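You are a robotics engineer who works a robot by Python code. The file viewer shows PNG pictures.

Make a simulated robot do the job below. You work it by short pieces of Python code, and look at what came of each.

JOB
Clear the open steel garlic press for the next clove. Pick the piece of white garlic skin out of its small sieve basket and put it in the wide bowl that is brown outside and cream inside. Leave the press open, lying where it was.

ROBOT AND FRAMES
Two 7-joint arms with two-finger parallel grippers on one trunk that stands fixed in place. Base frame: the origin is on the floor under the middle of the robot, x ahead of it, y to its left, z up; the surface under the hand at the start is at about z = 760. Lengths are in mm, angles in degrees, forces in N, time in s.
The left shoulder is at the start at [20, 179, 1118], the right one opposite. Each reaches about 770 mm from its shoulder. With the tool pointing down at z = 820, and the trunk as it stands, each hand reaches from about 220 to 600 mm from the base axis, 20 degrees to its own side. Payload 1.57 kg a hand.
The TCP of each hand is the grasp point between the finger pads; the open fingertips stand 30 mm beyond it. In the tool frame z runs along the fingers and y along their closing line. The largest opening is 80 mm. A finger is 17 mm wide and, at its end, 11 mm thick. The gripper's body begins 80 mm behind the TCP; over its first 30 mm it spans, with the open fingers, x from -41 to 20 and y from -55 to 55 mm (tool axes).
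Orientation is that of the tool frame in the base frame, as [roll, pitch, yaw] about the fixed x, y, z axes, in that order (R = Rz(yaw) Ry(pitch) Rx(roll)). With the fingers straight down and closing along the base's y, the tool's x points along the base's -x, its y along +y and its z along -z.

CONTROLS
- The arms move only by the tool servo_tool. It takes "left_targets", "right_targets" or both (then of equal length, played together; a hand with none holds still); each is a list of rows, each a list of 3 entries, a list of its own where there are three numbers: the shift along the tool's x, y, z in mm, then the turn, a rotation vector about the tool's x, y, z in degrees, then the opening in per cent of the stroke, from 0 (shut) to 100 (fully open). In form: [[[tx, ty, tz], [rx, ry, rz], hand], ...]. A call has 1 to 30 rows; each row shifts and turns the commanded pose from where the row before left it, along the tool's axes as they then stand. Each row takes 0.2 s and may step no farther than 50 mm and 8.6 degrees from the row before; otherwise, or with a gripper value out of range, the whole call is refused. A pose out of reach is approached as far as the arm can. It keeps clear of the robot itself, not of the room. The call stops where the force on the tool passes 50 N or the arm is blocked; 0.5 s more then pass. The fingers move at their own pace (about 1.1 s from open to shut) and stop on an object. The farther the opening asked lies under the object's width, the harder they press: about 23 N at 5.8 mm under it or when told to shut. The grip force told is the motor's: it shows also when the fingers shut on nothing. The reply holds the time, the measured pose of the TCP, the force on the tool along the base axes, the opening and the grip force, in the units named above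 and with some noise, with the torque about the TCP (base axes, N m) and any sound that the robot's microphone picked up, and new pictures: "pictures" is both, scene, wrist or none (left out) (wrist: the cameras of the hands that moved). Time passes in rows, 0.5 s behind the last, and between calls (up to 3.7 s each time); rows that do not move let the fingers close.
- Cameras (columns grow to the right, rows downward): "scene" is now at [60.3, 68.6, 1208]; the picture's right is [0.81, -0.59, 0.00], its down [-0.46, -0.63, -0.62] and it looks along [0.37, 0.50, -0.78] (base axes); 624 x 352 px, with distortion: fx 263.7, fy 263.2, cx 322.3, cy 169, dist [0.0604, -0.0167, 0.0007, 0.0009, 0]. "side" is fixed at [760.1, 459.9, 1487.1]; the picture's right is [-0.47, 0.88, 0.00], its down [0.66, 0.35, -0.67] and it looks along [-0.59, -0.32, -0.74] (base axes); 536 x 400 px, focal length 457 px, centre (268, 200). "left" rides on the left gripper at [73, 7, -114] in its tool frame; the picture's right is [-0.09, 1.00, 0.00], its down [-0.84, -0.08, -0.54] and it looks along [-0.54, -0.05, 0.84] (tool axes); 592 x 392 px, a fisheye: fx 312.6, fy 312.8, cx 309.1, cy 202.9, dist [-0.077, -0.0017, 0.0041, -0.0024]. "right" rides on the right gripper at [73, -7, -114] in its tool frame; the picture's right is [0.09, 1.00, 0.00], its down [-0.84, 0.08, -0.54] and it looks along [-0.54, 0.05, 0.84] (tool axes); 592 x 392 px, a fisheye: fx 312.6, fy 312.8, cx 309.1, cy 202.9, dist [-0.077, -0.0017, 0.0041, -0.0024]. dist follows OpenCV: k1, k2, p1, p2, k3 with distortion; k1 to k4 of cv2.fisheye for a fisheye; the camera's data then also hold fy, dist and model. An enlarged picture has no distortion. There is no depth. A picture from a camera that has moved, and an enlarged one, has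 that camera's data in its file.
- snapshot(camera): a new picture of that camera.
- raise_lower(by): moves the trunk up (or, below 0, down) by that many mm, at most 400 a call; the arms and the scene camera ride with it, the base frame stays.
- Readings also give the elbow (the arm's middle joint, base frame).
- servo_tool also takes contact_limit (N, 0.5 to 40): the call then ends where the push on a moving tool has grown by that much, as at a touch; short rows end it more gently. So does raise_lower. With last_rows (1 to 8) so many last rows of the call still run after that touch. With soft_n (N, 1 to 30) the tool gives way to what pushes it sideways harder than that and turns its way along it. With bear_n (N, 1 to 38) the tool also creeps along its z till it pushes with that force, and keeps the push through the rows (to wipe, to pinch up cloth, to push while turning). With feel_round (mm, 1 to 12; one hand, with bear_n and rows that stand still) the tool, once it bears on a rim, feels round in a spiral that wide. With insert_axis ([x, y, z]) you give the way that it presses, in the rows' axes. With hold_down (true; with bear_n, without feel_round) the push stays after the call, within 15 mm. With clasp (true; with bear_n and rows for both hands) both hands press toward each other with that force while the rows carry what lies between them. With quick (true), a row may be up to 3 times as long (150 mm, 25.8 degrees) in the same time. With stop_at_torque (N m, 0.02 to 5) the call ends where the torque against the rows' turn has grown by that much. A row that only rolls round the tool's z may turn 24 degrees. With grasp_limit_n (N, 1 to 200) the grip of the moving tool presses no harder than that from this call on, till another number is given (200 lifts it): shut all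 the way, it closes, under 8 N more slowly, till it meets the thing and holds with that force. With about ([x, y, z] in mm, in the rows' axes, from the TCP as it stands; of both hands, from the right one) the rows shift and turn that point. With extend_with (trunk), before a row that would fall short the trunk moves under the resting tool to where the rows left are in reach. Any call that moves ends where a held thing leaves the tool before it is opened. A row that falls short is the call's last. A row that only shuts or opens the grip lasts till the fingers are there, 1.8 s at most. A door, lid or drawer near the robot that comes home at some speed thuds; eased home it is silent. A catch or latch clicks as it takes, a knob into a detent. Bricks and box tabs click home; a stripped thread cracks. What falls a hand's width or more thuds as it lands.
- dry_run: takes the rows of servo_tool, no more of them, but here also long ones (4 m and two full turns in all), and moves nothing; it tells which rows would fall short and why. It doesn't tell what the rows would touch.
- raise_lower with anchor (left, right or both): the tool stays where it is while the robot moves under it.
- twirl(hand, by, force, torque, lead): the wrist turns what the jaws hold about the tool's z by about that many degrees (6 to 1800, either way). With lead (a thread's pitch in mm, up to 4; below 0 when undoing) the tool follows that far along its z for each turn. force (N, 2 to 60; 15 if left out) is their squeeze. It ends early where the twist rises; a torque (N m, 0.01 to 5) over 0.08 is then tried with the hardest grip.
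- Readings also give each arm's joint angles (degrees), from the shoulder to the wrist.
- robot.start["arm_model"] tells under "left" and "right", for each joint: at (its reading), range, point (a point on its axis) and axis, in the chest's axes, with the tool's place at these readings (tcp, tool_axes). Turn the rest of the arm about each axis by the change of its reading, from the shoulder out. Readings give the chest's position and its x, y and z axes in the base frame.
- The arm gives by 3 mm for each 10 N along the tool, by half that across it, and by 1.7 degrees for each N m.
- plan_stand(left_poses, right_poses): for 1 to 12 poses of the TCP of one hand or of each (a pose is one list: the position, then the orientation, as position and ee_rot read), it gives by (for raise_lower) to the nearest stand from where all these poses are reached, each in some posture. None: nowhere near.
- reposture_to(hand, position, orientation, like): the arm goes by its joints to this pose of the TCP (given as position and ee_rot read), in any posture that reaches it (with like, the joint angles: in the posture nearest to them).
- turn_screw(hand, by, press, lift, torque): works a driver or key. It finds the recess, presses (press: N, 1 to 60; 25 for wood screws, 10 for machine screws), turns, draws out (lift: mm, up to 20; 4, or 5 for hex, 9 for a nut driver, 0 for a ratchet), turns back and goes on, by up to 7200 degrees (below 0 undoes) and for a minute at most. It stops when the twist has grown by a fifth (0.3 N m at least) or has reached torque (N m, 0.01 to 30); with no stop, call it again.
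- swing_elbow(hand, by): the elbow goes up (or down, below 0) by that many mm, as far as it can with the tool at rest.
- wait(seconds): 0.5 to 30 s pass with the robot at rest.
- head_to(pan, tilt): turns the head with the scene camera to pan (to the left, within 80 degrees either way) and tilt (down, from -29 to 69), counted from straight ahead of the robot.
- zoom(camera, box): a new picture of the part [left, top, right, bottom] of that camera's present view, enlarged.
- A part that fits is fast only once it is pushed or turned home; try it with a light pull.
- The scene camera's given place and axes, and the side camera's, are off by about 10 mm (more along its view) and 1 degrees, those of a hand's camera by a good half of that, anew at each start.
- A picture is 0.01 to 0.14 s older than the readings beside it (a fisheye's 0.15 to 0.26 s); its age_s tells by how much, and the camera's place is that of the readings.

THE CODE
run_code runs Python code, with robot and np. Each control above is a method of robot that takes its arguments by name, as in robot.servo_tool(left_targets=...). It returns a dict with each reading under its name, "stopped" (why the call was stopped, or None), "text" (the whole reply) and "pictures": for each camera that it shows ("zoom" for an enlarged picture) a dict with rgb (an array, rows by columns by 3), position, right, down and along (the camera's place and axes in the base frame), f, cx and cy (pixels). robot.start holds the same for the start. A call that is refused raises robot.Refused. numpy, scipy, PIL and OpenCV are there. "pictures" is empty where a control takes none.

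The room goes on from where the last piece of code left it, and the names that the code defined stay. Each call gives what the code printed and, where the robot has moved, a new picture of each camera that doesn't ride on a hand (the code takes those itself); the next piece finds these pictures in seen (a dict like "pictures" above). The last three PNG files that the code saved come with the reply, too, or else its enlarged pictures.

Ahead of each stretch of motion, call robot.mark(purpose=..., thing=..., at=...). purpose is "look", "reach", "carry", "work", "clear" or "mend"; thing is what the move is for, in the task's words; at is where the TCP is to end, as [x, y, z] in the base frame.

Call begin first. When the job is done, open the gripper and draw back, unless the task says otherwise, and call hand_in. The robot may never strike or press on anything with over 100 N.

Request:
begin()

```text
The code runs in /workdir/runs/start0.
time: 0.0
left_position: [253.5, 381.8, 1131.9]
left_ee_rot: [-180.0, 0.0, 179.9]
left_force: [-0.8, 0.0, -0.6]
left_ft_torque: [0.0, 0.01, -0.02]
left_gripper_width: 80.5
left_grip_force: 0.0
left_joint angles: [18.7, 117.5, 5.2, 106.5, 123.3, -104.8, 17.6]
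left_elbow: [6.1, 438.0, 1255.5]
right_position: [397.1, 54.6, 1093.9]
right_ee_rot: [-180.0, -0.1, -180.0]
right_force: [-0.2, -1.4, -0.3]
right_ft_torque: [-0.01, 0.02, 0.01]
right_gripper_width: 79.7
right_grip_force: 0.1
right_joint angles: [109.5, 5.9, -80.0, 74.3, -73.9, 106.3, -107.5]
right_elbow: [296.9, -181.4, 1221.2]
trunk travel left (down, up): [-172.0, 398.0]
chest position: [-0.0, 0.2, 1118.5]
chest axes: [[1.0, 0.0, 0.0], [0.0, 1.0, 0.0], [0.0, 0.0, 1.0]]
head pan, tilt: [53.7, 51.5]
at 0 s; pictures: scene, side
```

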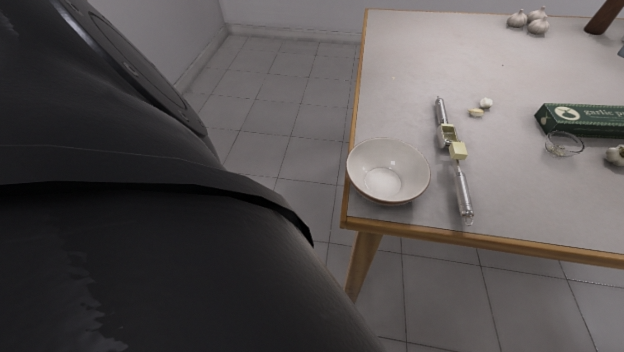

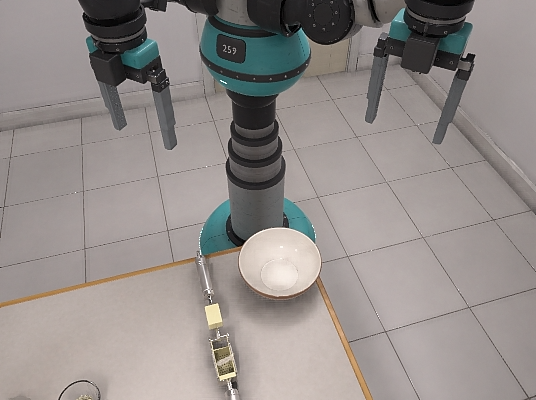

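```python
from PIL import Image
print(robot.start.keys())
print(robot.start['arm_model'])
z1=robot.zoom(camera='scene',box=[420,110,484,170])['pictures']['zoom']
z2=robot.zoom(camera='side',box=[190,325,260,395])['pictures']['zoom']
z3=robot.zoom(camera='scene',box=[330,80,520,240])['pictures']['zoom']
for n,z in [('a',z1),('b',z2),('c',z3)]:
    Image.fromarray(z['rgb']).save(n+'.png'); print({k:v for k,v in z.items() if k!='rgb'}, z['rgb'].shape)
```

```text
dict_keys(['stopped', 'text', 'time', 'left_position', 'left_ee_rot', 'left_force', 'left_ft_torque', 'left_gripper_width', 'left_grip_force', 'left_joint angles', 'left_elbow', 'right_position', 'right_ee_rot', 'right_force', 'right_ft_torque', 'right_gripper_width', 'right_grip_force', 'right_joint angles', 'right_elbow', 'trunk travel left (down, up)', 'chest position', 'chest axes', 'head pan, tilt', 'pictures', 'arm_model'])
{'left': {'at': [18.69, 117.46, 5.19, 106.48, 123.31, -104.77, 17.55], 'range': [[-66.0, 170.0], [-23.0, 147.0], [-147.0, 147.0], [2.0, 144.0], [-164.0, 164.0], [-115.0, 115.0], [-172.0, 172.0]], 'point': [[20.0, 113.2, 0.0], [20.0, 179.2, 0.0], [7.1, 256.7, 38.2], [3.0, 436.4, 138.4], [85.6, 435.1, 175.3], [254.1, 381.8, 222.0], [254.1, 381.8, 167.0]], 'axis': [[0.0, -1.0, 0.0], [0.9473, 0.0, 0.3204], [0.1478, -0.8873, -0.4368], [0.3688, 0.4592, -0.8081], [-0.9219, 0.2916, -0.255], [-0.3016, -0.9534, 0.0001], [0.0, 0.0001, 1.0]], 'slides': [False, False, False, False, False, False, False], 'tcp': [254.1, 381.8, 12.0], 'tool_axes': [[-1.0, 0.0001, 0.0], [0.0001, 1.0, -0.0001], [0.0, -0.0001, -1.0]]}, 'right': {'at': [109.52, 5.87, -79.97, 74.31, -73.88, 106.3, -107.5], 'range': [[-66.0, 170.0], [-23.0, 147.0], [-147.0, 147.0], [2.0, 144.0], [-164.0, 164.0], [-115.0, 115.0], [-172.0, 172.0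]], 'point': [[20.0, -113.2, 0.0], [20.0, -179.2, 0.0], [101.9, -188.2, 29.0], [294.1, -181.3, 102.4], [344.2, -112.8, 134.0], [397.0, 54.5, 185.3], [397.0, 54.5, 130.3]], 'axis': [[0.0, -1.0, 0.0], [0.3341, 0.0, -0.9425], [0.9376, -0.1023, 0.3324], [-0.3458, -0.1732, 0.9222], [0.2889, 0.9154, 0.2803], [-0.9536, 0.301, 0.0001], [-0.0002, -0.0004, -1.0]], 'slides': [False, False, False, False, False, False, False], 'tcp': [397.0, 54.4, -24.7], 'tool_axes': [[-1.0, 0.0003, 0.0002], [0.0003, 1.0, -0.0004], [-0.0002, -0.0004, -1.0]]}}
{'position': array([  60.3,   68.6, 1208. ]), 'right': array([ 0.806, -0.592,  0.   ]), 'down': array([-0.4632, -0.6306, -0.6228]), 'along': array([ 0.3687,  0.5019, -0.7824]), 'f': 1553.3, 'cx': -438.8, 'cy': 344.3, 'age_s': 0.04} (350, 624, 3)
{'position': array([ 760.1,  459.9, 1487.1]), 'right': array([-0.4739,  0.8806,  0.    ]), 'down': array([ 0.6551,  0.3526, -0.6683]), 'along': array([-0.5885, -0.3167, -0.7439]), 'f': 2612.8, 'cx': 513.7, 'cy': -714.3, 'age_s': 0.041} (400, 536, 3)
{'position': array([  60.3,   68.6, 1208. ]), 'right': array([ 0.806, -0.592,  0.   ]), 'down': array([-0.4632, -0.6306, -0.6228]), 'along': array([ 0.3687,  0.5019, -0.7824]), 'f': 579.4, 'cx': 92.5, 'cy': 194.6, 'age_s': 0.04} (350, 624, 3)
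at 0 s; pictures: a.png, b.png, c.png
```

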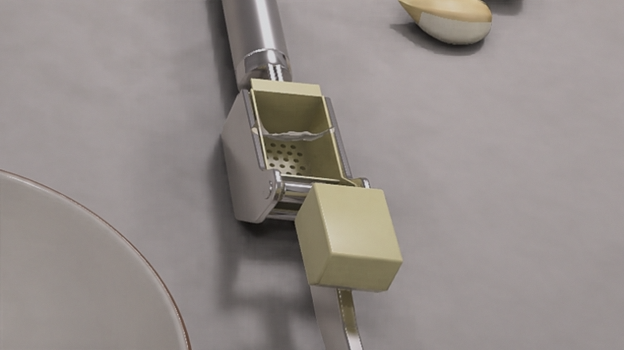

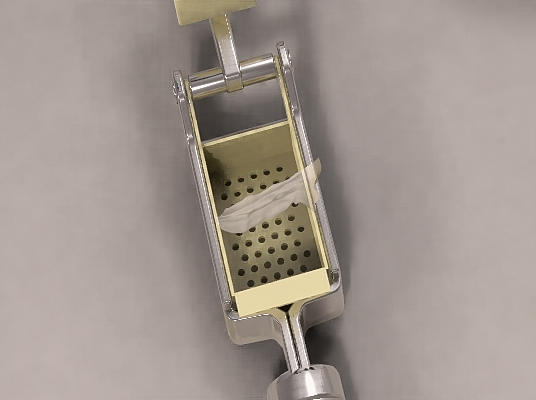

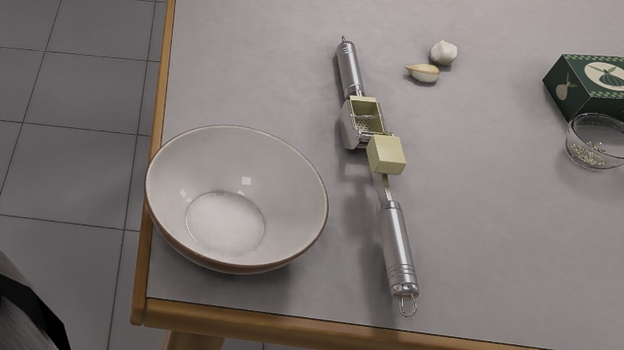

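```python
import cv2
def up(z,n,s=2):
    im=Image.fromarray(z['rgb']); im.resize((im.width*s,im.height*s),Image.LANCZOS).save(n)
z4=robot.zoom(camera='scene',box=[430,118,472,148])['pictures']['zoom']
z5=robot.zoom(camera='side',box=[204,340,244,385])['pictures']['zoom']
up(z4,'a.png');up(z5,'b.png')
for z in (z4,z5): print({k:v for k,v in z.items() if k!='rgb'}, z['rgb'].shape)
sl=robot.snapshot(camera='left')['pictures']['left']
sr=robot.snapshot(camera='right')['pictures']['right']
for z in (sl,sr): print({k:v for k,v in z.items() if k!='rgb'}, z['rgb'].shape)
Image.fromarray(np.vstack([sl['rgb'],sr['rgb']])).save('c.png')
```

```text
{'position': array([  60.3,   68.6, 1208. ]), 'right': array([ 0.806, -0.592,  0.   ]), 'down': array([-0.4632, -0.6306, -0.6228]), 'along': array([ 0.3687,  0.5019, -0.7824]), 'f': 3098.1, 'cx': -1176.2, 'cy': 593.3, 'age_s': 0.04} (350, 624, 3)
{'position': array([ 760.1,  459.9, 1487.1]), 'right': array([-0.4739,  0.8806,  0.    ]), 'down': array([ 0.6551,  0.3526, -0.6683]), 'along': array([-0.5885, -0.3167, -0.7439]), 'f': 4064.3, 'cx': 659.1, 'cy': -1244.4, 'age_s': 0.041} (400, 536, 3)
{'position': array([ 179.8,  388.3, 1244.9]), 'right': array([9.130e-02, 9.958e-01, 3.000e-04]), 'down': array([ 0.8366, -0.0768,  0.5425]), 'along': array([ 0.5402, -0.0493, -0.8401]), 'f': 312.6, 'cx': 309.1, 'cy': 202.9, 'fy': 312.8, 'dist': array([-0.077 , -0.0017,  0.0041, -0.0024]), 'model': 'fisheye', 'age_s': 0.188} (392, 592, 3)
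{'position': array([ 325.3,   47.5, 1208.9]), 'right': array([-0.0919,  0.9958,  0.0011]), 'down': array([0.837 , 0.0767, 0.5418]), 'along': array([ 0.5393,  0.0507, -0.8405]), 'f': 312.6, 'cx': 309.1, 'cy': 202.9, 'fy': 312.8, 'dist': array([-0.077 , -0.0017,  0.0041, -0.0024]), 'model': 'fisheye', 'age_s': 0.182} (392, 592, 3)
at 0 s; pictures: a.png, b.png, c.png
```

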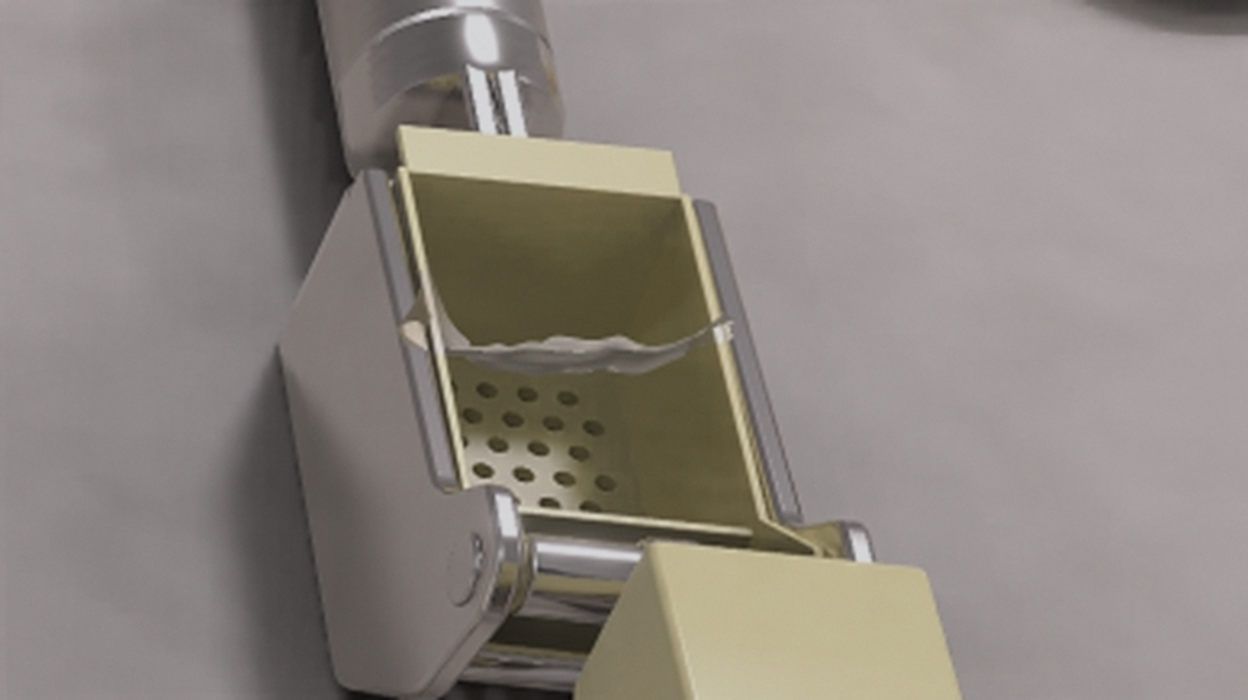

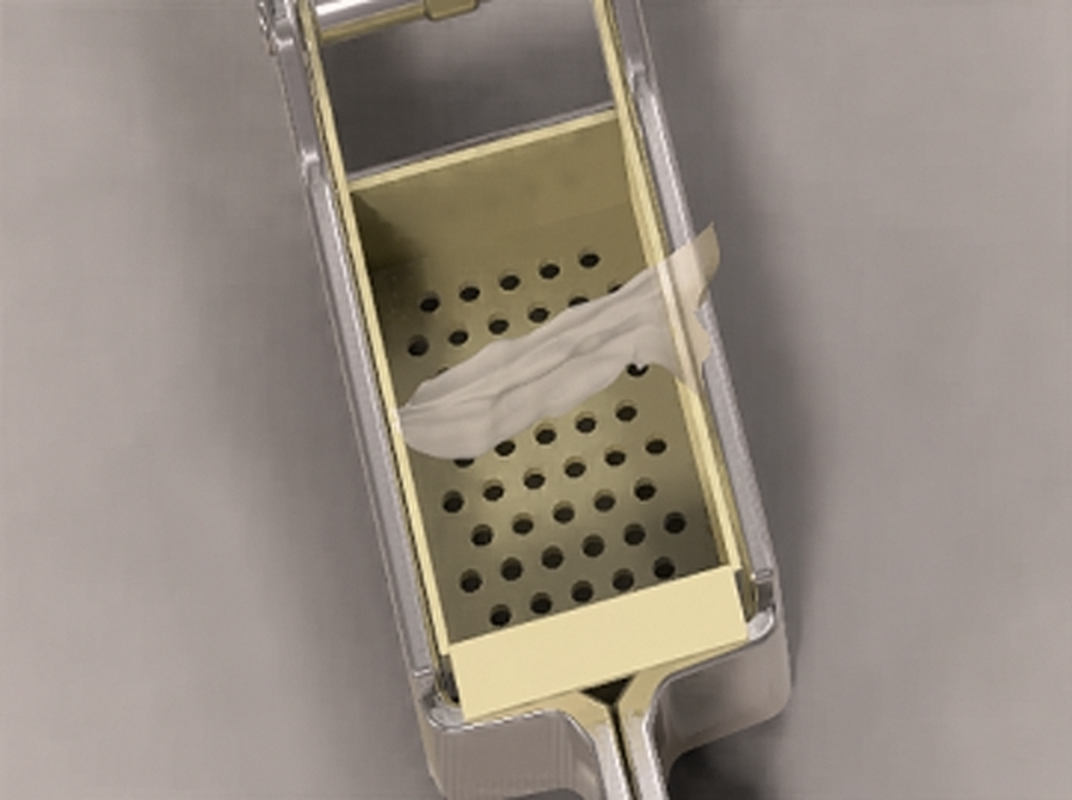

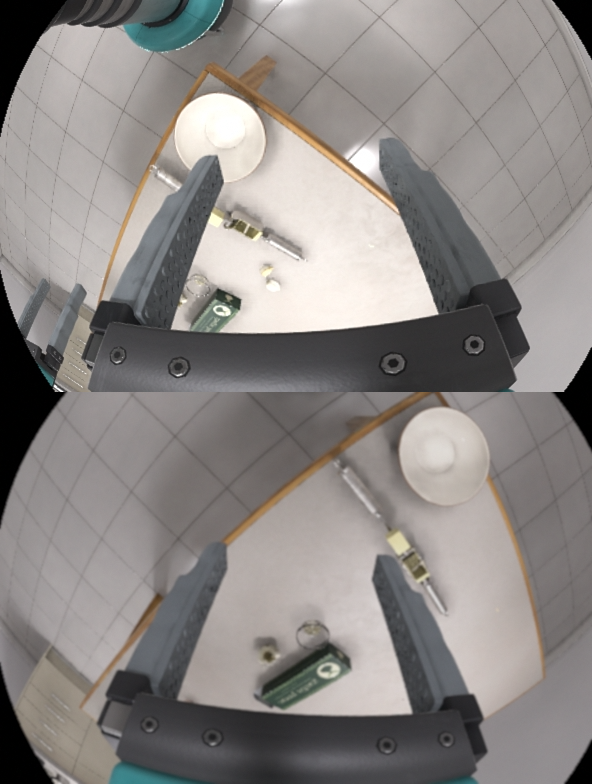

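```python
z6=robot.zoom(camera='left',box=[218,208,274,246])['pictures']['zoom']
z7=robot.zoom(camera='right',box=[386,154,442,194])['pictures']['zoom']
up(z6,'a.png');up(z7,'b.png')
for z in (z6,z7): print({k:v for k,v in z.items() if k!='rgb'}, z['rgb'].shape)
def ray(z,u,v):
    d=z['along']+z['right']*(u-z['cx'])/z['f']+z['down']*(v-z['cy'])/z['f']
    return np.array(z['position'],float),d/np.linalg.norm(d)
def tri(rs):
    A=np.zeros((3,3));b=np.zeros(3)
    for p,d in rs:
        M=np.eye(3)-np.outer(d,d);A+=M;b+=M@p
    x=np.linalg.solve(A,b)
    return x.round(1),[round(float(np.linalg.norm(np.cross(x-p,d))),1) for p,d in rs]
def onz(r,h):
    p,d=r;return (p+d*(h-p[2])/d[2]).round(1)
for n,a,b in [('lipL',(398,126),(748,637)),('lipR',(672,151),(464,720)),('inL',(408,170),(728,570)),('inR',(682,196),(451,647)),('skinL',(400,328),(714,222)),('skinR',(733,322),(395,412))]:
    print(n,tri([ray(z4,a[0]/2,a[1]/2),ray(z5,b[0]/2,b[1]/2)]))
```

```text
{'position': array([ 179.8,  388.3, 1244.9]), 'right': array([9.130e-02, 9.958e-01, 3.000e-04]), 'down': array([ 0.8366, -0.0768,  0.5425]), 'along': array([ 0.5402, -0.0493, -0.8401]), 'f': 2208.5, 'cx': 756.4, 'cy': 118.7, 'age_s': 0.188} (592, 592, 3)
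{'position': array([ 325.3,   47.5, 1208.9]), 'right': array([-0.0919,  0.9958,  0.0011]), 'down': array([0.837 , 0.0767, 0.5418]), 'along': array([ 0.5393,  0.0507, -0.8405]), 'f': 2208.5, 'cx': -497.4, 'cy': 517.1, 'age_s': 0.182} (592, 592, 3)
lipL (array([552.1, 286.4, 793. ]), [5.5, 5.5])
lipR (array([569.8, 268.3, 793.5]), [6.2, 6.2])
inL (array([547.9, 281.9, 792.8]), [5.6, 5.6])
inR (array([565.1, 263.8, 793.4]), [6.3, 6.3])
skinL (array([523.6, 265.9, 797.4]), [5.7, 5.7])
skinR (array([551. , 249. , 795.9]), [6.7, 6.7])
at 0 s; pictures: a.png, b.png
```

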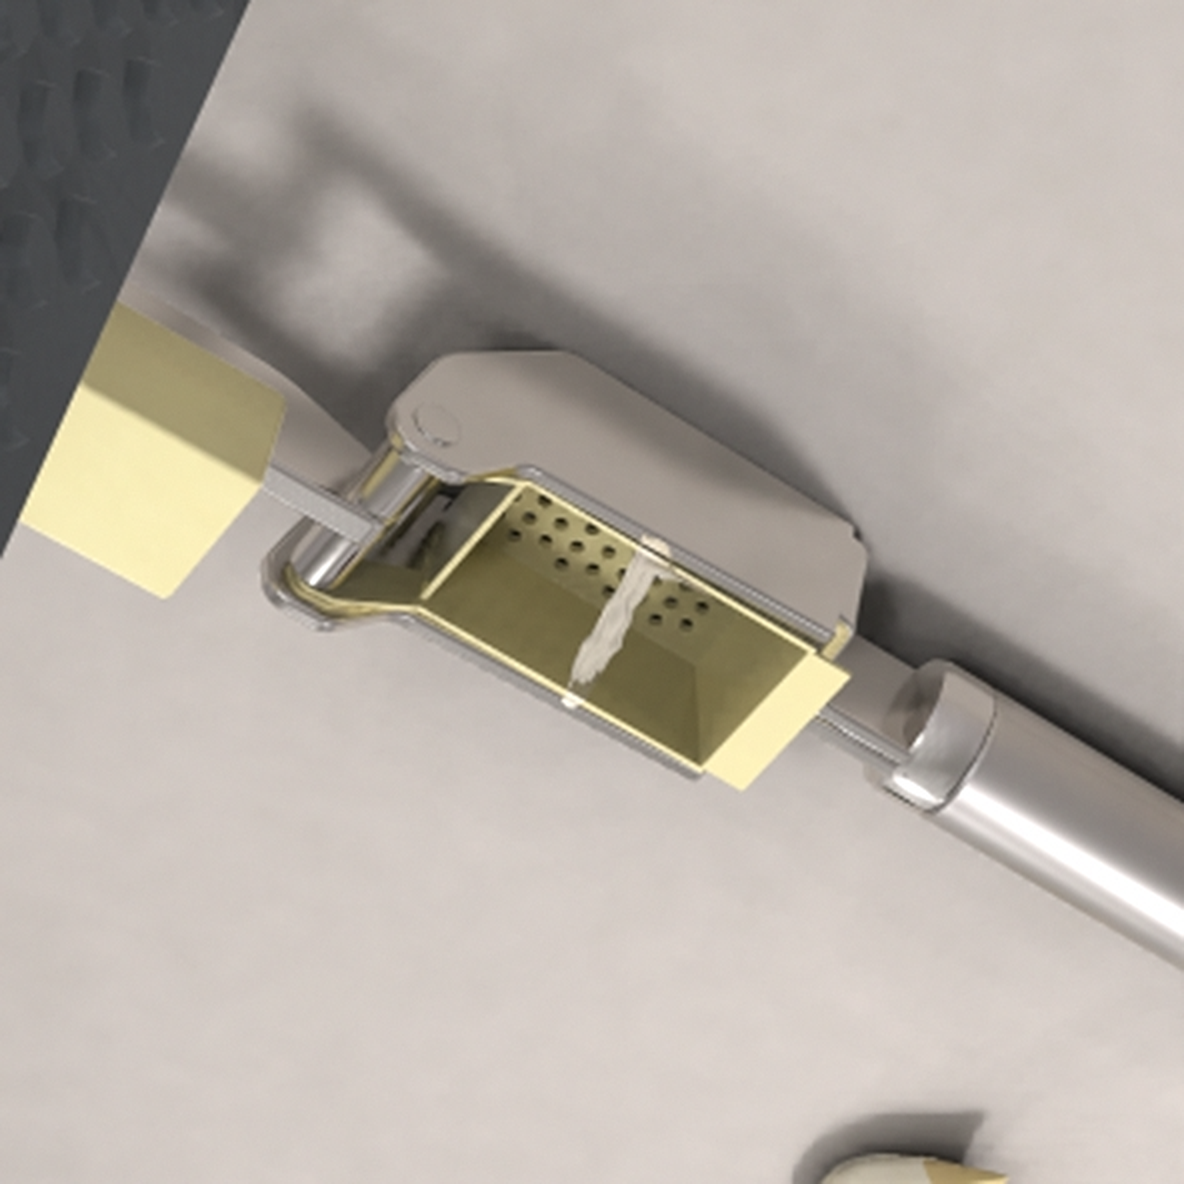

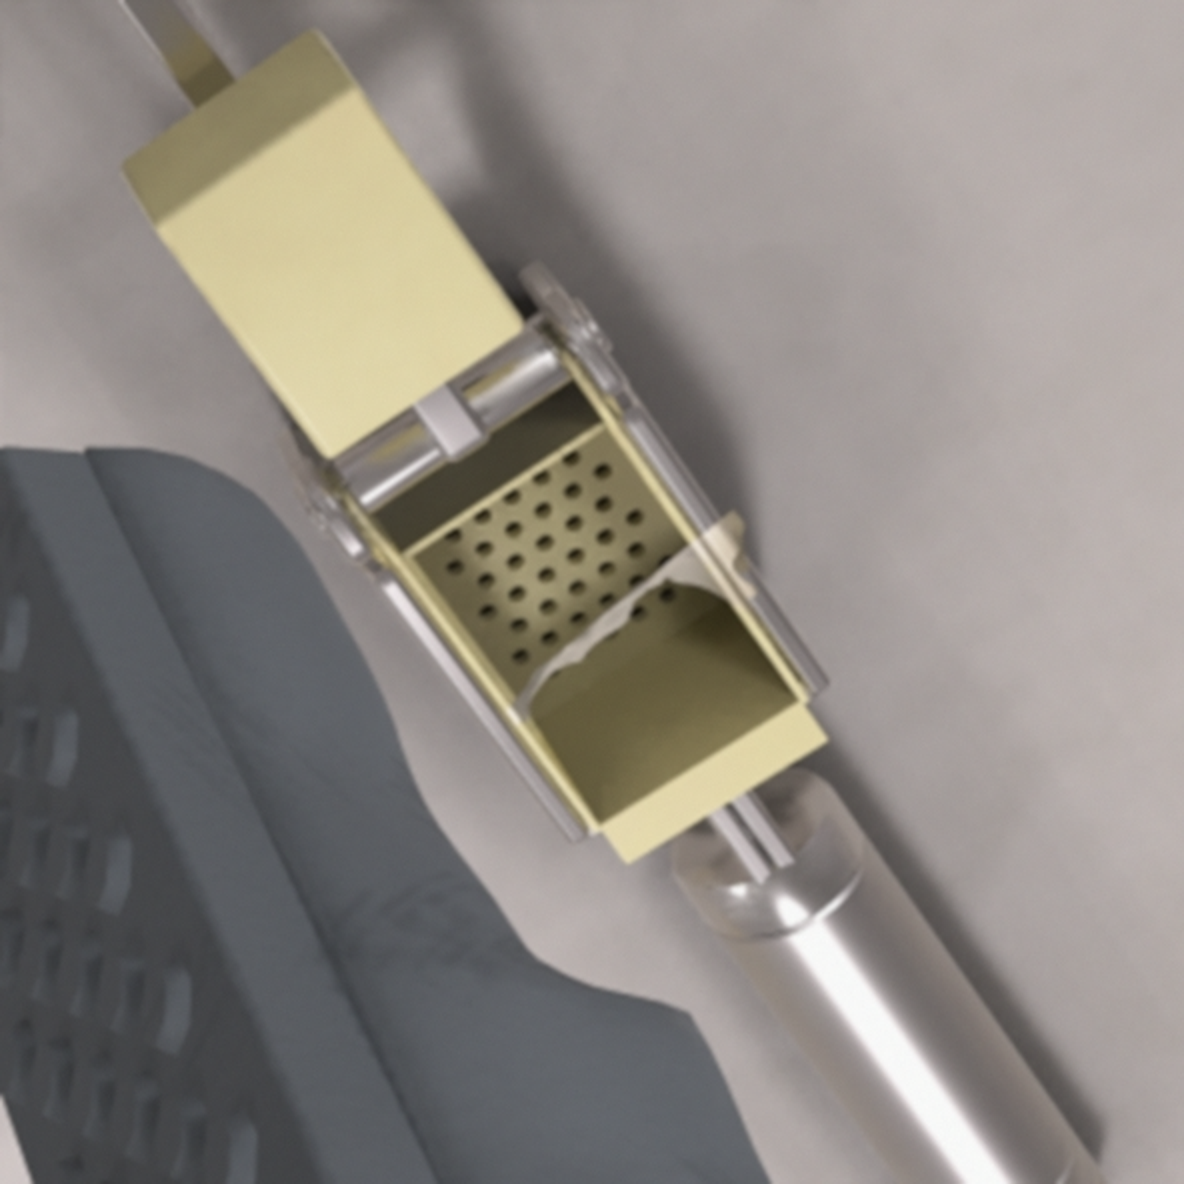

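```python
from scipy.optimize import least_squares
from scipy.spatial.transform import Rotation as Rot
cams={'scene':z4,'side':z5,'left':z6,'right':z7}
obs={
'lipL':dict(scene=(398,126),side=(748,637),left=(851,677),right=(828,740)),
'lipR':dict(scene=(672,151),side=(464,720),left=(743,791),right=(629,864)),
'inL':dict(scene=(408,170),side=(728,570),left=(810,654),right=(798,702)),
'inR':dict(scene=(682,196),side=(451,647),left=(703,766),right=(601,823)),
'nL':dict(side=(617,113),left=(522,488),right=(605,428)),
'nR':dict(scene=(750,530),side=(352,192),left=(427,598),right=(412,556)),
'skL':dict(scene=(400,328),side=(714,222),left=(645,538),right=(737,512)),
'skR':dict(scene=(733,322),left=(568,705),right=(517,716)),
}
names=list(obs);cn=list(cams)
def proj(z,X,c=np.zeros(6)):
    R=Rot.from_rotvec(np.radians(c[3:])).as_matrix()
    d=np.array(X)-(z['position']+c[:3])
    r,dn,al=R@z['right'],R@z['down'],R@z['along']
    return np.array([z['cx']+z['f']*(d@r)/(d@al),z['cy']+z['f']*(d@dn)/(d@al)])
sig={'scene':(7,.6),'side':(7,.6),'left':(3.5,.35),'right':(3.5,.35)}
def res(p):
    C=p[:24].reshape(4,6);X=p[24:].reshape(-1,3);r=[]
    for i,n in enumerate(names):
        for c,uv in obs[n].items():
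            r+=list((proj(cams[c],X[i],C[cn.index(c)])-np.array(uv)/2)/1.0)
    for i,c in enumerate(cn):
        r+=list(C[i,:3]/sig[c][0])+list(C[i,3:]/sig[c][1])
    return np.array(r)
X0=[tri([ray(cams[c],uv[0]/2,uv[1]/2) for c,uv in obs[n].items()]) for n in names]
for n,x in zip(names,X0):print(n,x)
s=least_squares(res,np.r_[np.zeros(24),np.array([x[0] for x in X0]).ravel()])
C=s.x[:24].reshape(4,6);X=dict(zip(names,s.x[24:].reshape(-1,3)))
print(C.round(2));print(s.cost)
for n in names:print(n,X[n].round(1))
print(np.linalg.norm(X['inL']-X['inR']),np.linalg.norm(X['inL']-X['nL']),np.linalg.norm(X['inR']-X['nR']))
d=(X['inL']+X['inR']-X['nL']-X['nR']);print(np.degrees(np.arctan2(d[1],d[0])))
```

```text
lipL (array([544.9, 276.7, 785.4]), [13.0, 12.7, 11.9, 7.8])
lipR (array([562.5, 258.7, 785.9]), [13.1, 12.9, 11.8, 7.6])
inL (array([540.6, 272. , 785.3]), [13.0, 12.8, 12.0, 7.9])
inR (array([557.7, 254.2, 785.9]), [13.2, 13.1, 11.8, 7.7])
nL (array([508.6, 238.9, 774.7]), [12.4, 11.1, 2.6])
nR (array([526.7, 223.6, 785.2]), [12.3, 13.7, 12.0, 6.6])
skL (array([515.9, 255.8, 790.6]), [12.9, 13.1, 12.1, 7.9])
skR (array([531.6, 232.5, 804.5]), [9.5, 7.4, 6.8])
[[ 6.300e+00 -1.020e+00 -2.468e+01  3.000e-02  2.400e-01  6.000e-02]
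 [-7.600e-01 -3.280e+00  1.390e+00 -7.500e-01  5.500e-01  6.200e-01]
 [ 2.960e+00  2.890e+00 -2.760e+00  2.700e-01 -1.100e-01 -1.000e-02]
 [-4.350e+00 -1.810e+00  8.590e+00  1.200e-01  2.200e-01  7.000e-02]]
29.1918167414237
lipL [539.6 272.8 783.3]
lipR [557.5 255.1 783.3]
inL [535.3 268.2 783.2]
inR [552.7 250.6 783.4]
nL [504.5 236.9 783.8]
nR [521.9 220.  782.8]
skL [510.8 252.  788.7]
skR [538.3 235.8 786.7]
24.739352991888932 43.88169586691571 43.38883728557088
45.12216755056796
at 0 s; pictures: none, as the robot has not moved
```

```python
def crop(z,box,s):
    im=Image.fromarray(z['rgb']).crop([b//2 for b in box]); a=np.array(im.resize((im.width*s,im.height*s),Image.BICUBIC))
    k=s/2
    for x in range((box[0]//50+1)*50,box[2],50):
        cv2.line(a,(int((x-box[0])*k),0),(int((x-box[0])*k),12),(255,0,0),1);cv2.putText(a,str(x),(int((x-box[0])*k)+2,24),0,.45,(255,0,0),1)
        for y in range((box[1]//50+1)*50,box[3],50): cv2.circle(a,(int((x-box[0])*k),int((y-box[1])*k)),1,(255,0,0),-1)
    for y in range((box[1]//50+1)*50,box[3],50):
        cv2.putText(a,str(y),(0,int((y-box[1])*k)+4),0,.45,(255,0,0),1)
    return a
A=crop(z4,(380,180,760,480),4);B=crop(z5,(370,190,750,490),4);Cc=crop(z6,(430,470,810,770),4);D=crop(z7,(440,470,820,770),4)
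Image.fromarray(np.vstack([np.hstack([A,B]),np.hstack([Cc,D])])).save('a.png')
```

```text
at 0 s; pictures: a.png
```

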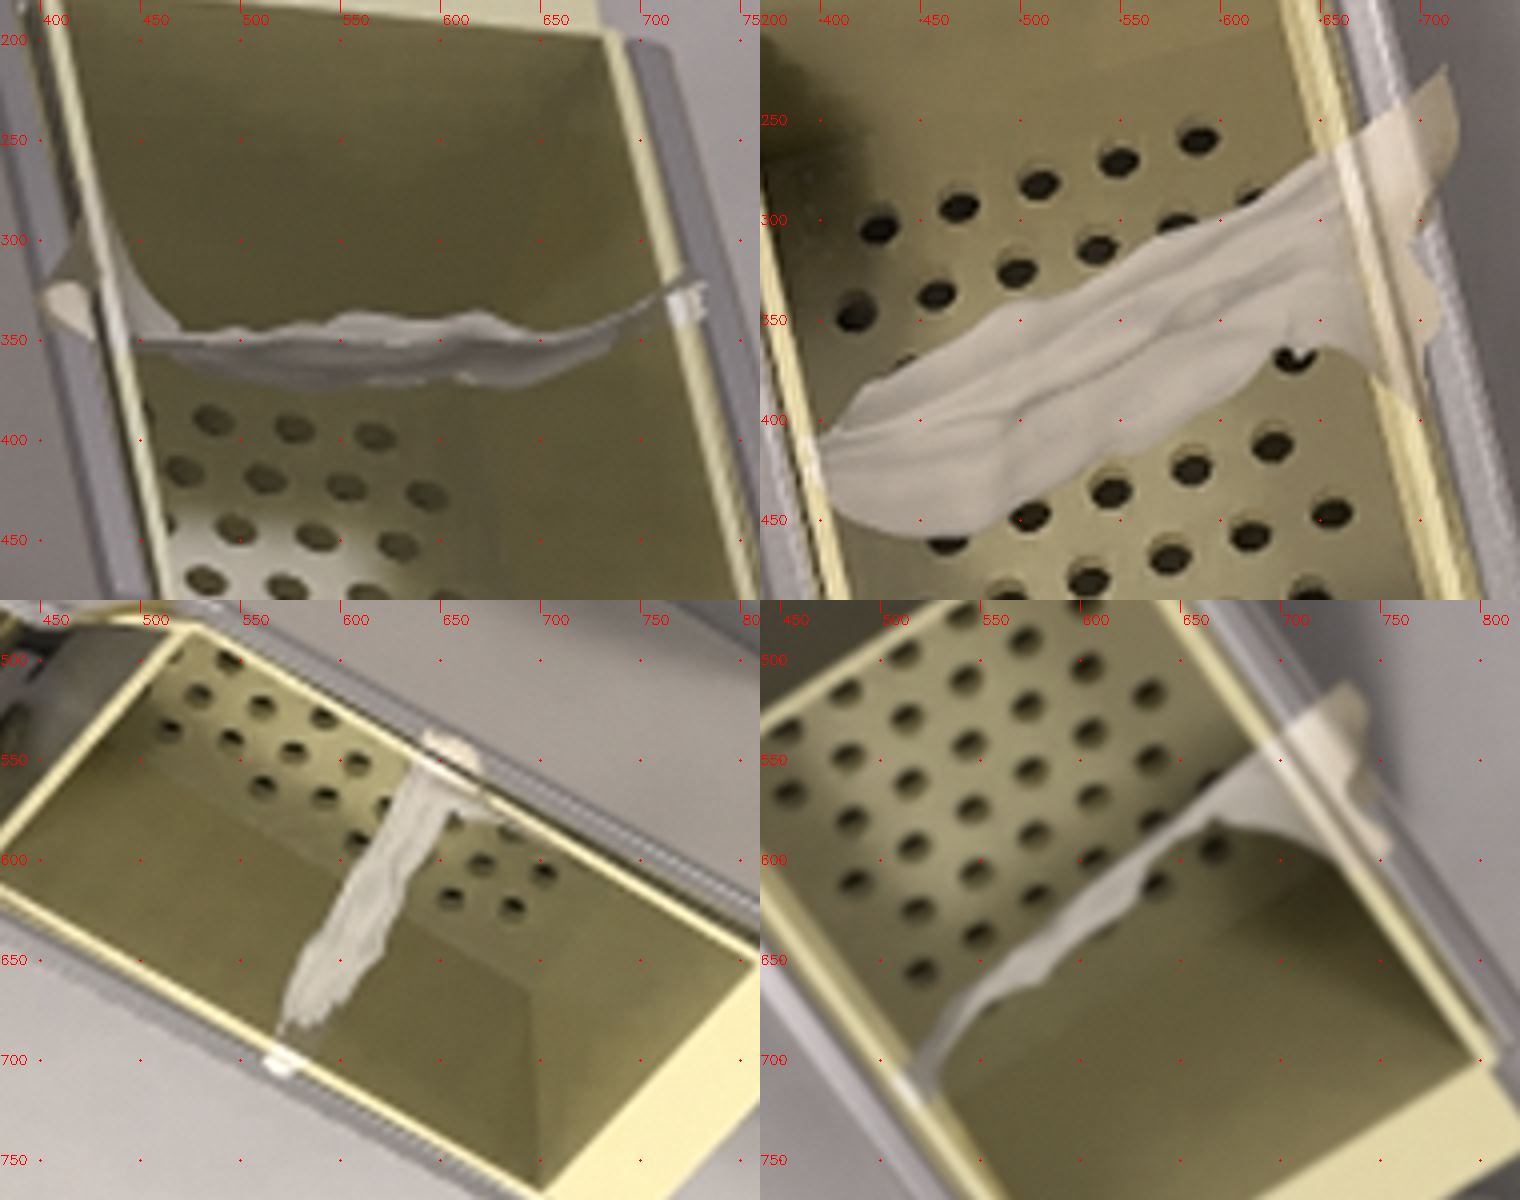

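```python
polys={
'scene':[(399,328),(413,300),(423,281),(432,283),(447,315),(471,343),(540,342),(555,335),(590,339),(617,335),(650,346),(690,338),(724,317),(734,322),(730,340),(715,340),(700,340),(685,357),(635,375),(605,370),(545,374),(500,367),(450,355),(415,346)],
'side':[(383,408),(405,406),(422,381),(455,366),(497,339),(525,338),(570,306),(605,298),(650,267),(690,243),(713,221),(721,257),(697,310),(711,345),(700,378),(703,400),(685,388),(660,364),(630,366),(600,392),(540,420),(490,450),(450,461),(410,448),(398,430),(386,425)],
'left':[(641,535),(660,537),(672,555),(680,572),(700,590),(660,580),(650,590),(628,620),(620,648),(597,680),(580,698),(573,709),(561,700),(570,682),(574,655),(600,618),(622,582),(635,552)],
'right':[(505,712),(530,682),(560,660),(600,622),(650,584),(700,537),(733,509),(745,527),(740,560),(756,590),(748,600),(730,603),(700,587),(665,582),(640,600),(625,628),(590,642),(580,660),(550,670),(533,695),(526,720)]}
O=(X['inL']+X['inR']+X['nL']+X['nR'])/4
U=np.array([1,1,0])/2**.5;V=np.array([-1,1,0])/2**.5;Z=np.array([0,0,1.])
g=np.mgrid[-15:15:.4,-22:22:.4,-20:12:.4].reshape(3,-1).T
P=O+g[:,:1]*U+g[:,1:2]*V+g[:,2:]*Z
ok=np.ones(len(P),bool)
for c in cn:
    z=cams[c];m=np.zeros((z['rgb'].shape[0]*2,z['rgb'].shape[1]*2),np.uint8);cv2.fillPoly(m,[np.array(polys[c],np.int32)],1);m=cv2.dilate(m,np.ones((7,7),np.uint8))
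    uv=(proj(z,P,C[cn.index(c)])*2).round().astype(int)
    ok&=m[uv[1].clip(0,m.shape[0]-1),uv[0].clip(0,m.shape[1]-1)]>0
G=g[ok];print(O)
for v in np.arange(-18,20,2):
    q=G[np.abs(G[:,1]-v)<.5]
    if len(q):print(v,'u',q[:,0].min().round(1),q[:,0].max().round(1),'z',q[:,2].min().round(1),q[:,2].max().round(1),'u at top',q[q[:,2].argmax(),0].round(1),'u at bottom',q[q[:,2].argmin(),0].round(1))
def ray2(c,u,v,z=None):
    z=z or cams[c];cc=C[cn.index(c)];p,d=ray(z,u,v);return p+cc[:3],Rot.from_rotvec(np.radians(cc[3:])).apply(d)
def loc(x):d=np.array(x)-O;return np.array([d@U,d@V,d[2]]).round(1)
# plunger top corners near the hinge
for n,o in {'plR':dict(scene=(922,569),left=(165,598),right=(331,459)),'plL':dict(scene=(651,546),left=(264,480),right=(524,326)),'botfarR':dict(left=(695,665),scene=(603,372)),'pinL':dict(scene=(463,568),left=(436,424)),'footL':dict(scene=(281,345),left=(853,525))}.items():
    x=tri([ray2(c,uv[0]/2,uv[1]/2) for c,uv in o.items()]);print(n,loc(x[0]),x)
a=robot.zoom(camera='left',box=[160,130,260,230])['pictures']['zoom'];b=robot.zoom(camera='left',box=[350,115,450,215])['pictures']['zoom']
fa,fb=a,b
Image.fromarray(np.hstack([a['rgb'],b['rgb']])).save('a.png')
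a=robot.zoom(camera='side',box=[340,20,500,160])['pictures']['zoom'];b=robot.zoom(camera='side',box=[70,40,220,160])['pictures']['zoom']
sa,sb=a,b
up(a,'b.png');up(b,'c.png')
```

```text
[528.61282547 243.91521925 783.27586353]
-14 u 1.4 1.4 z 0.8 1.6 u at top 1.4 u at bottom 1.4
-12 u -0.2 3.4 z -2.4 4.4 u at top 1.0 u at bottom 3.0
-10 u -1.0 3.8 z -4.8 4.8 u at top -0.2 u at bottom 3.0
-8 u -1.8 4.2 z -5.6 3.6 u at top -1.4 u at bottom 3.4
-6 u -2.2 3.8 z -5.6 3.2 u at top -2.2 u at bottom 3.4
-4 u -2.6 3.4 z -5.6 3.6 u at top -2.6 u at bottom 3.0
-2 u -3.0 2.6 z -5.6 4.0 u at top -2.6 u at bottom 2.2
0 u -3.0 2.2 z -5.2 3.2 u at top -2.6 u at bottom 1.8
2 u -3.8 1.8 z -5.2 4.0 u at top -3.4 u at bottom 1.4
4 u -4.2 1.8 z -5.2 4.4 u at top -3.8 u at bottom 1.4
6 u -4.2 1.4 z -4.8 3.2 u at top -4.2 u at bottom 1.0
8 u -4.6 1.0 z -4.0 3.2 u at top -4.6 u at bottom 0.2
10 u -5.4 1.8 z -3.6 3.6 u at top -5.0 u at bottom 0.2
12 u -5.8 5.0 z -4.0 4.8 u at top -5.4 u at bottom 1.0
14 u -6.2 4.6 z -2.0 6.8 u at top -5.0 u at bottom -1.0
16 u -7.0 0.2 z 0.4 8.8 u at top -5.0 u at bottom -3.0
18 u -7.4 -3.4 z 2.8 7.6 u at top -6.2 u at bottom -3.8
plR [-53.3 -11.2  26.7] (array([498.9, 198.3, 810. ]), [0.2, 0.3, 0.4])
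plL [-53.1  10.7  25.7] (array([483.5, 214. , 809. ]), [0.5, 0.5, 0.4])
botfarR [ 17.  -11.5 -17.8] (array([548.7, 247.8, 765.5]), [0.5, 0.5])
pinL [-37.1  16.8   5.6] (array([490.5, 229.5, 788.9]), [0.2, 0.2])
footL [ 22.3  16.7 -23.9] (array([532.6, 271.5, 759.4]), [0.2, 0.2])
at 0 s; pictures: a.png, b.png, c.png
```

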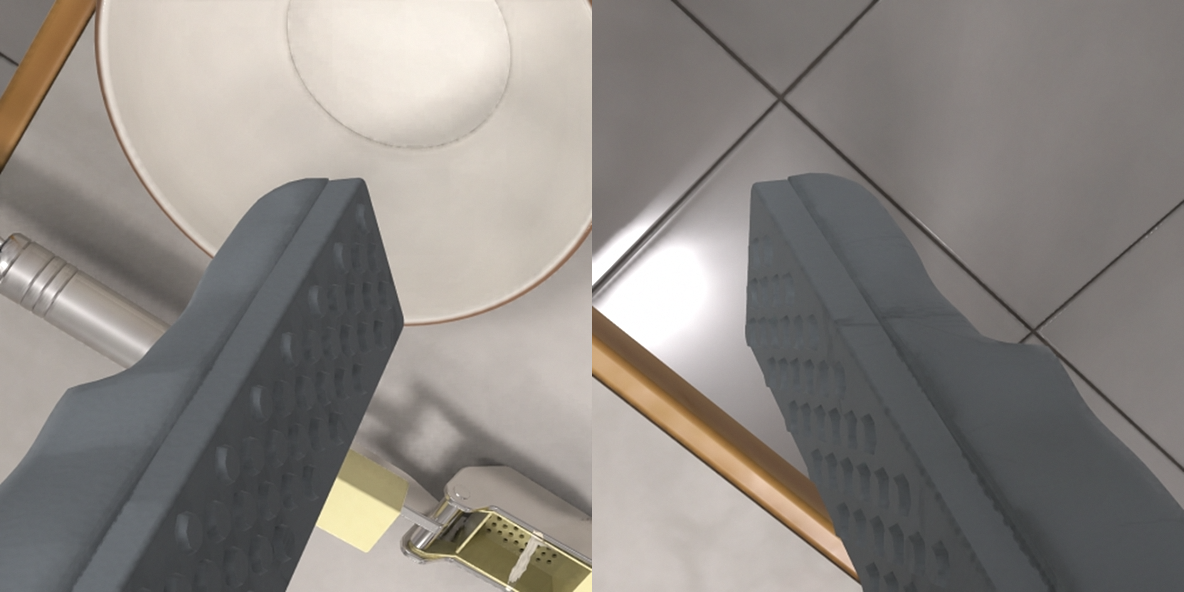

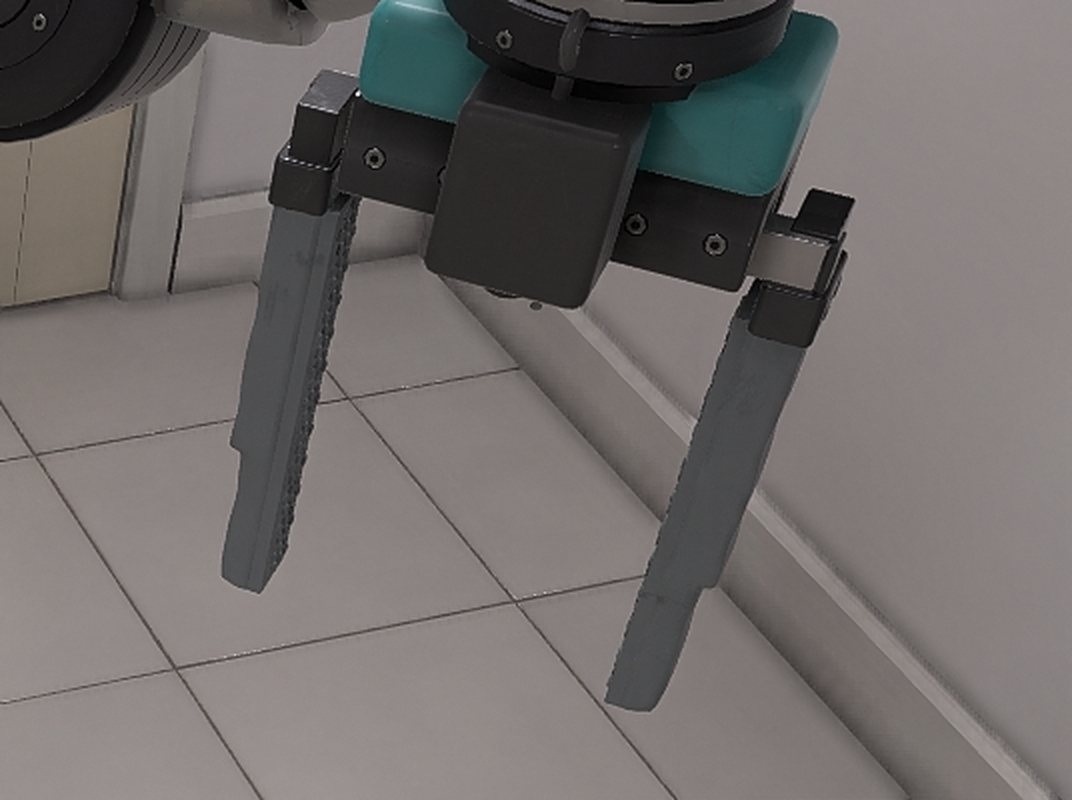

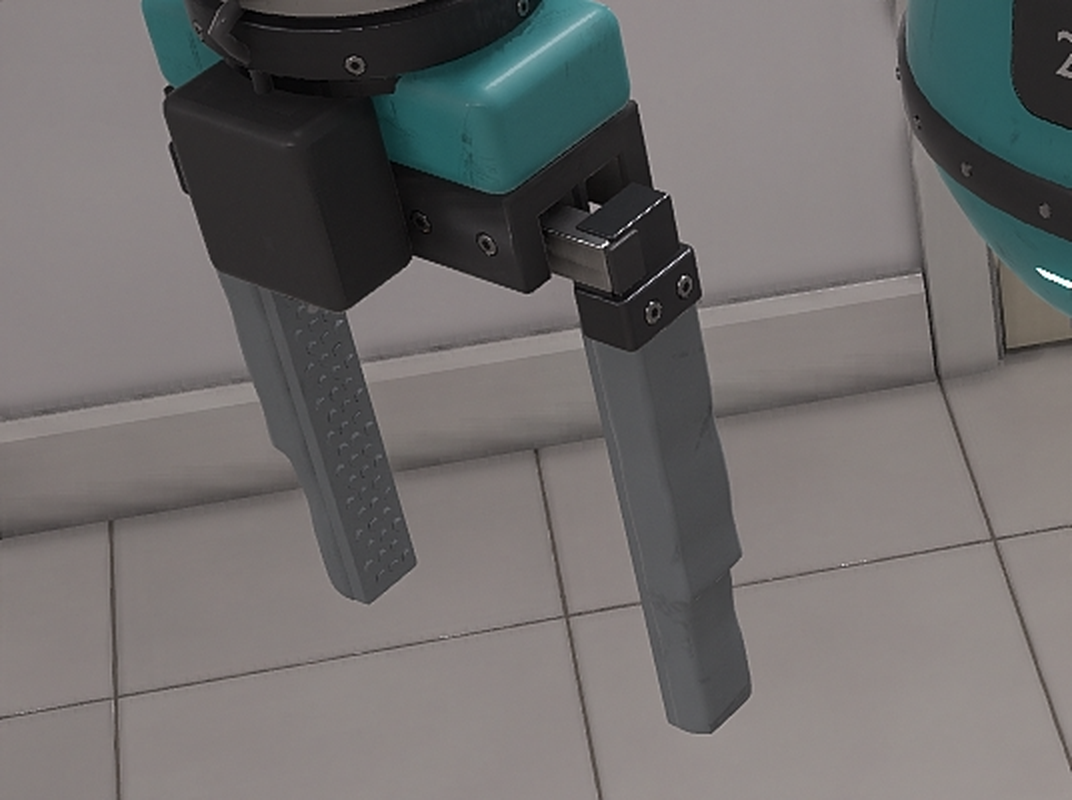

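```python
zb=robot.zoom(camera='right',box=[385,0,505,125])['pictures']['zoom']
zc=robot.zoom(camera='side',box=[225,215,335,310])['pictures']['zoom']
zd=robot.zoom(camera='left',box=[165,82,275,192])['pictures']['zoom']
for n,z in (('a',zb),('b',zc),('c',zd)):Image.fromarray(z['rgb']).save(n+'.png')
def Rm(e):return Rot.from_euler('xyz',e,degrees=True).as_matrix()
def toolR(az,tilt):
    u=np.array([np.cos(np.radians(az)),np.sin(np.radians(az)),0]);t=np.radians(tilt)
    z=np.sin(t)*u-np.cos(t)*Z;y=np.cos(t)*u+np.sin(t)*Z
    return np.c_[np.cross(y,z),y,z]
def rows_from(p0,R0,poses,grips):
    out=[];p,R=np.array(p0,float),R0
    for (q,S),g in zip(poses,grips):
        out.append([[float(a) for a in R.T@(q-p)],[float(a) for a in np.degrees(Rot.from_matrix(R.T@S).as_rotvec())],float(g)]);p,R=q,S
    return out
def bez(pts,t):
    pts=[np.array(p,float) for p in pts]
    while len(pts)>1:pts=[a*(1-t)+b*t for a,b in zip(pts,pts[1:])]
    return pts[0]
def path(pts,R0,R1,n):
    rv=Rot.from_matrix(R0.T@R1).as_rotvec();out=[]
    for i in range(1,n+1):
        t=i/n;s=t*t*(3-2*t)
        out.append((bez(pts,s),R0@Rot.from_rotvec(rv*s).as_matrix()))
    return out
p0=np.array(robot.start['left_position']);R0=Rm(robot.start['left_ee_rot'])
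Rg=toolR(48,15)
tip=O+0.8*U-4.5*Z
pg=tip-30*Rg[:,2];pre=pg-40*Rg[:,2]
print(pg,pre)
ps=path([p0,p0+np.array([110,-70,-60]),pre-90*Rg[:,2],pre],R0,Rg,18)
rows=rows_from(p0,R0,ps+[(pg,Rg)],list(np.linspace(100,20,12))+[20]*7)
print(max(np.linalg.norm(r[0]) for r in rows))
print(robot.dry_run(left_targets=rows)['text'])
```

```text
[523.98299856 238.71070365 807.75363832] [517.05564878 231.01710229 846.39067137]
40.176606158302285
left hand would fall short: row 14, 15, 16, 18, 19 (row 14: joint 1, 2 at its end (1 is at the shoulder); short by 9.0 mm and 1.0 degrees; another posture of the arm reaches the last pose; with extend_with the robot looks for a place from which the rows are in reach)
at 0 s; pictures: scene, side, a.png, b.png, c.png
```

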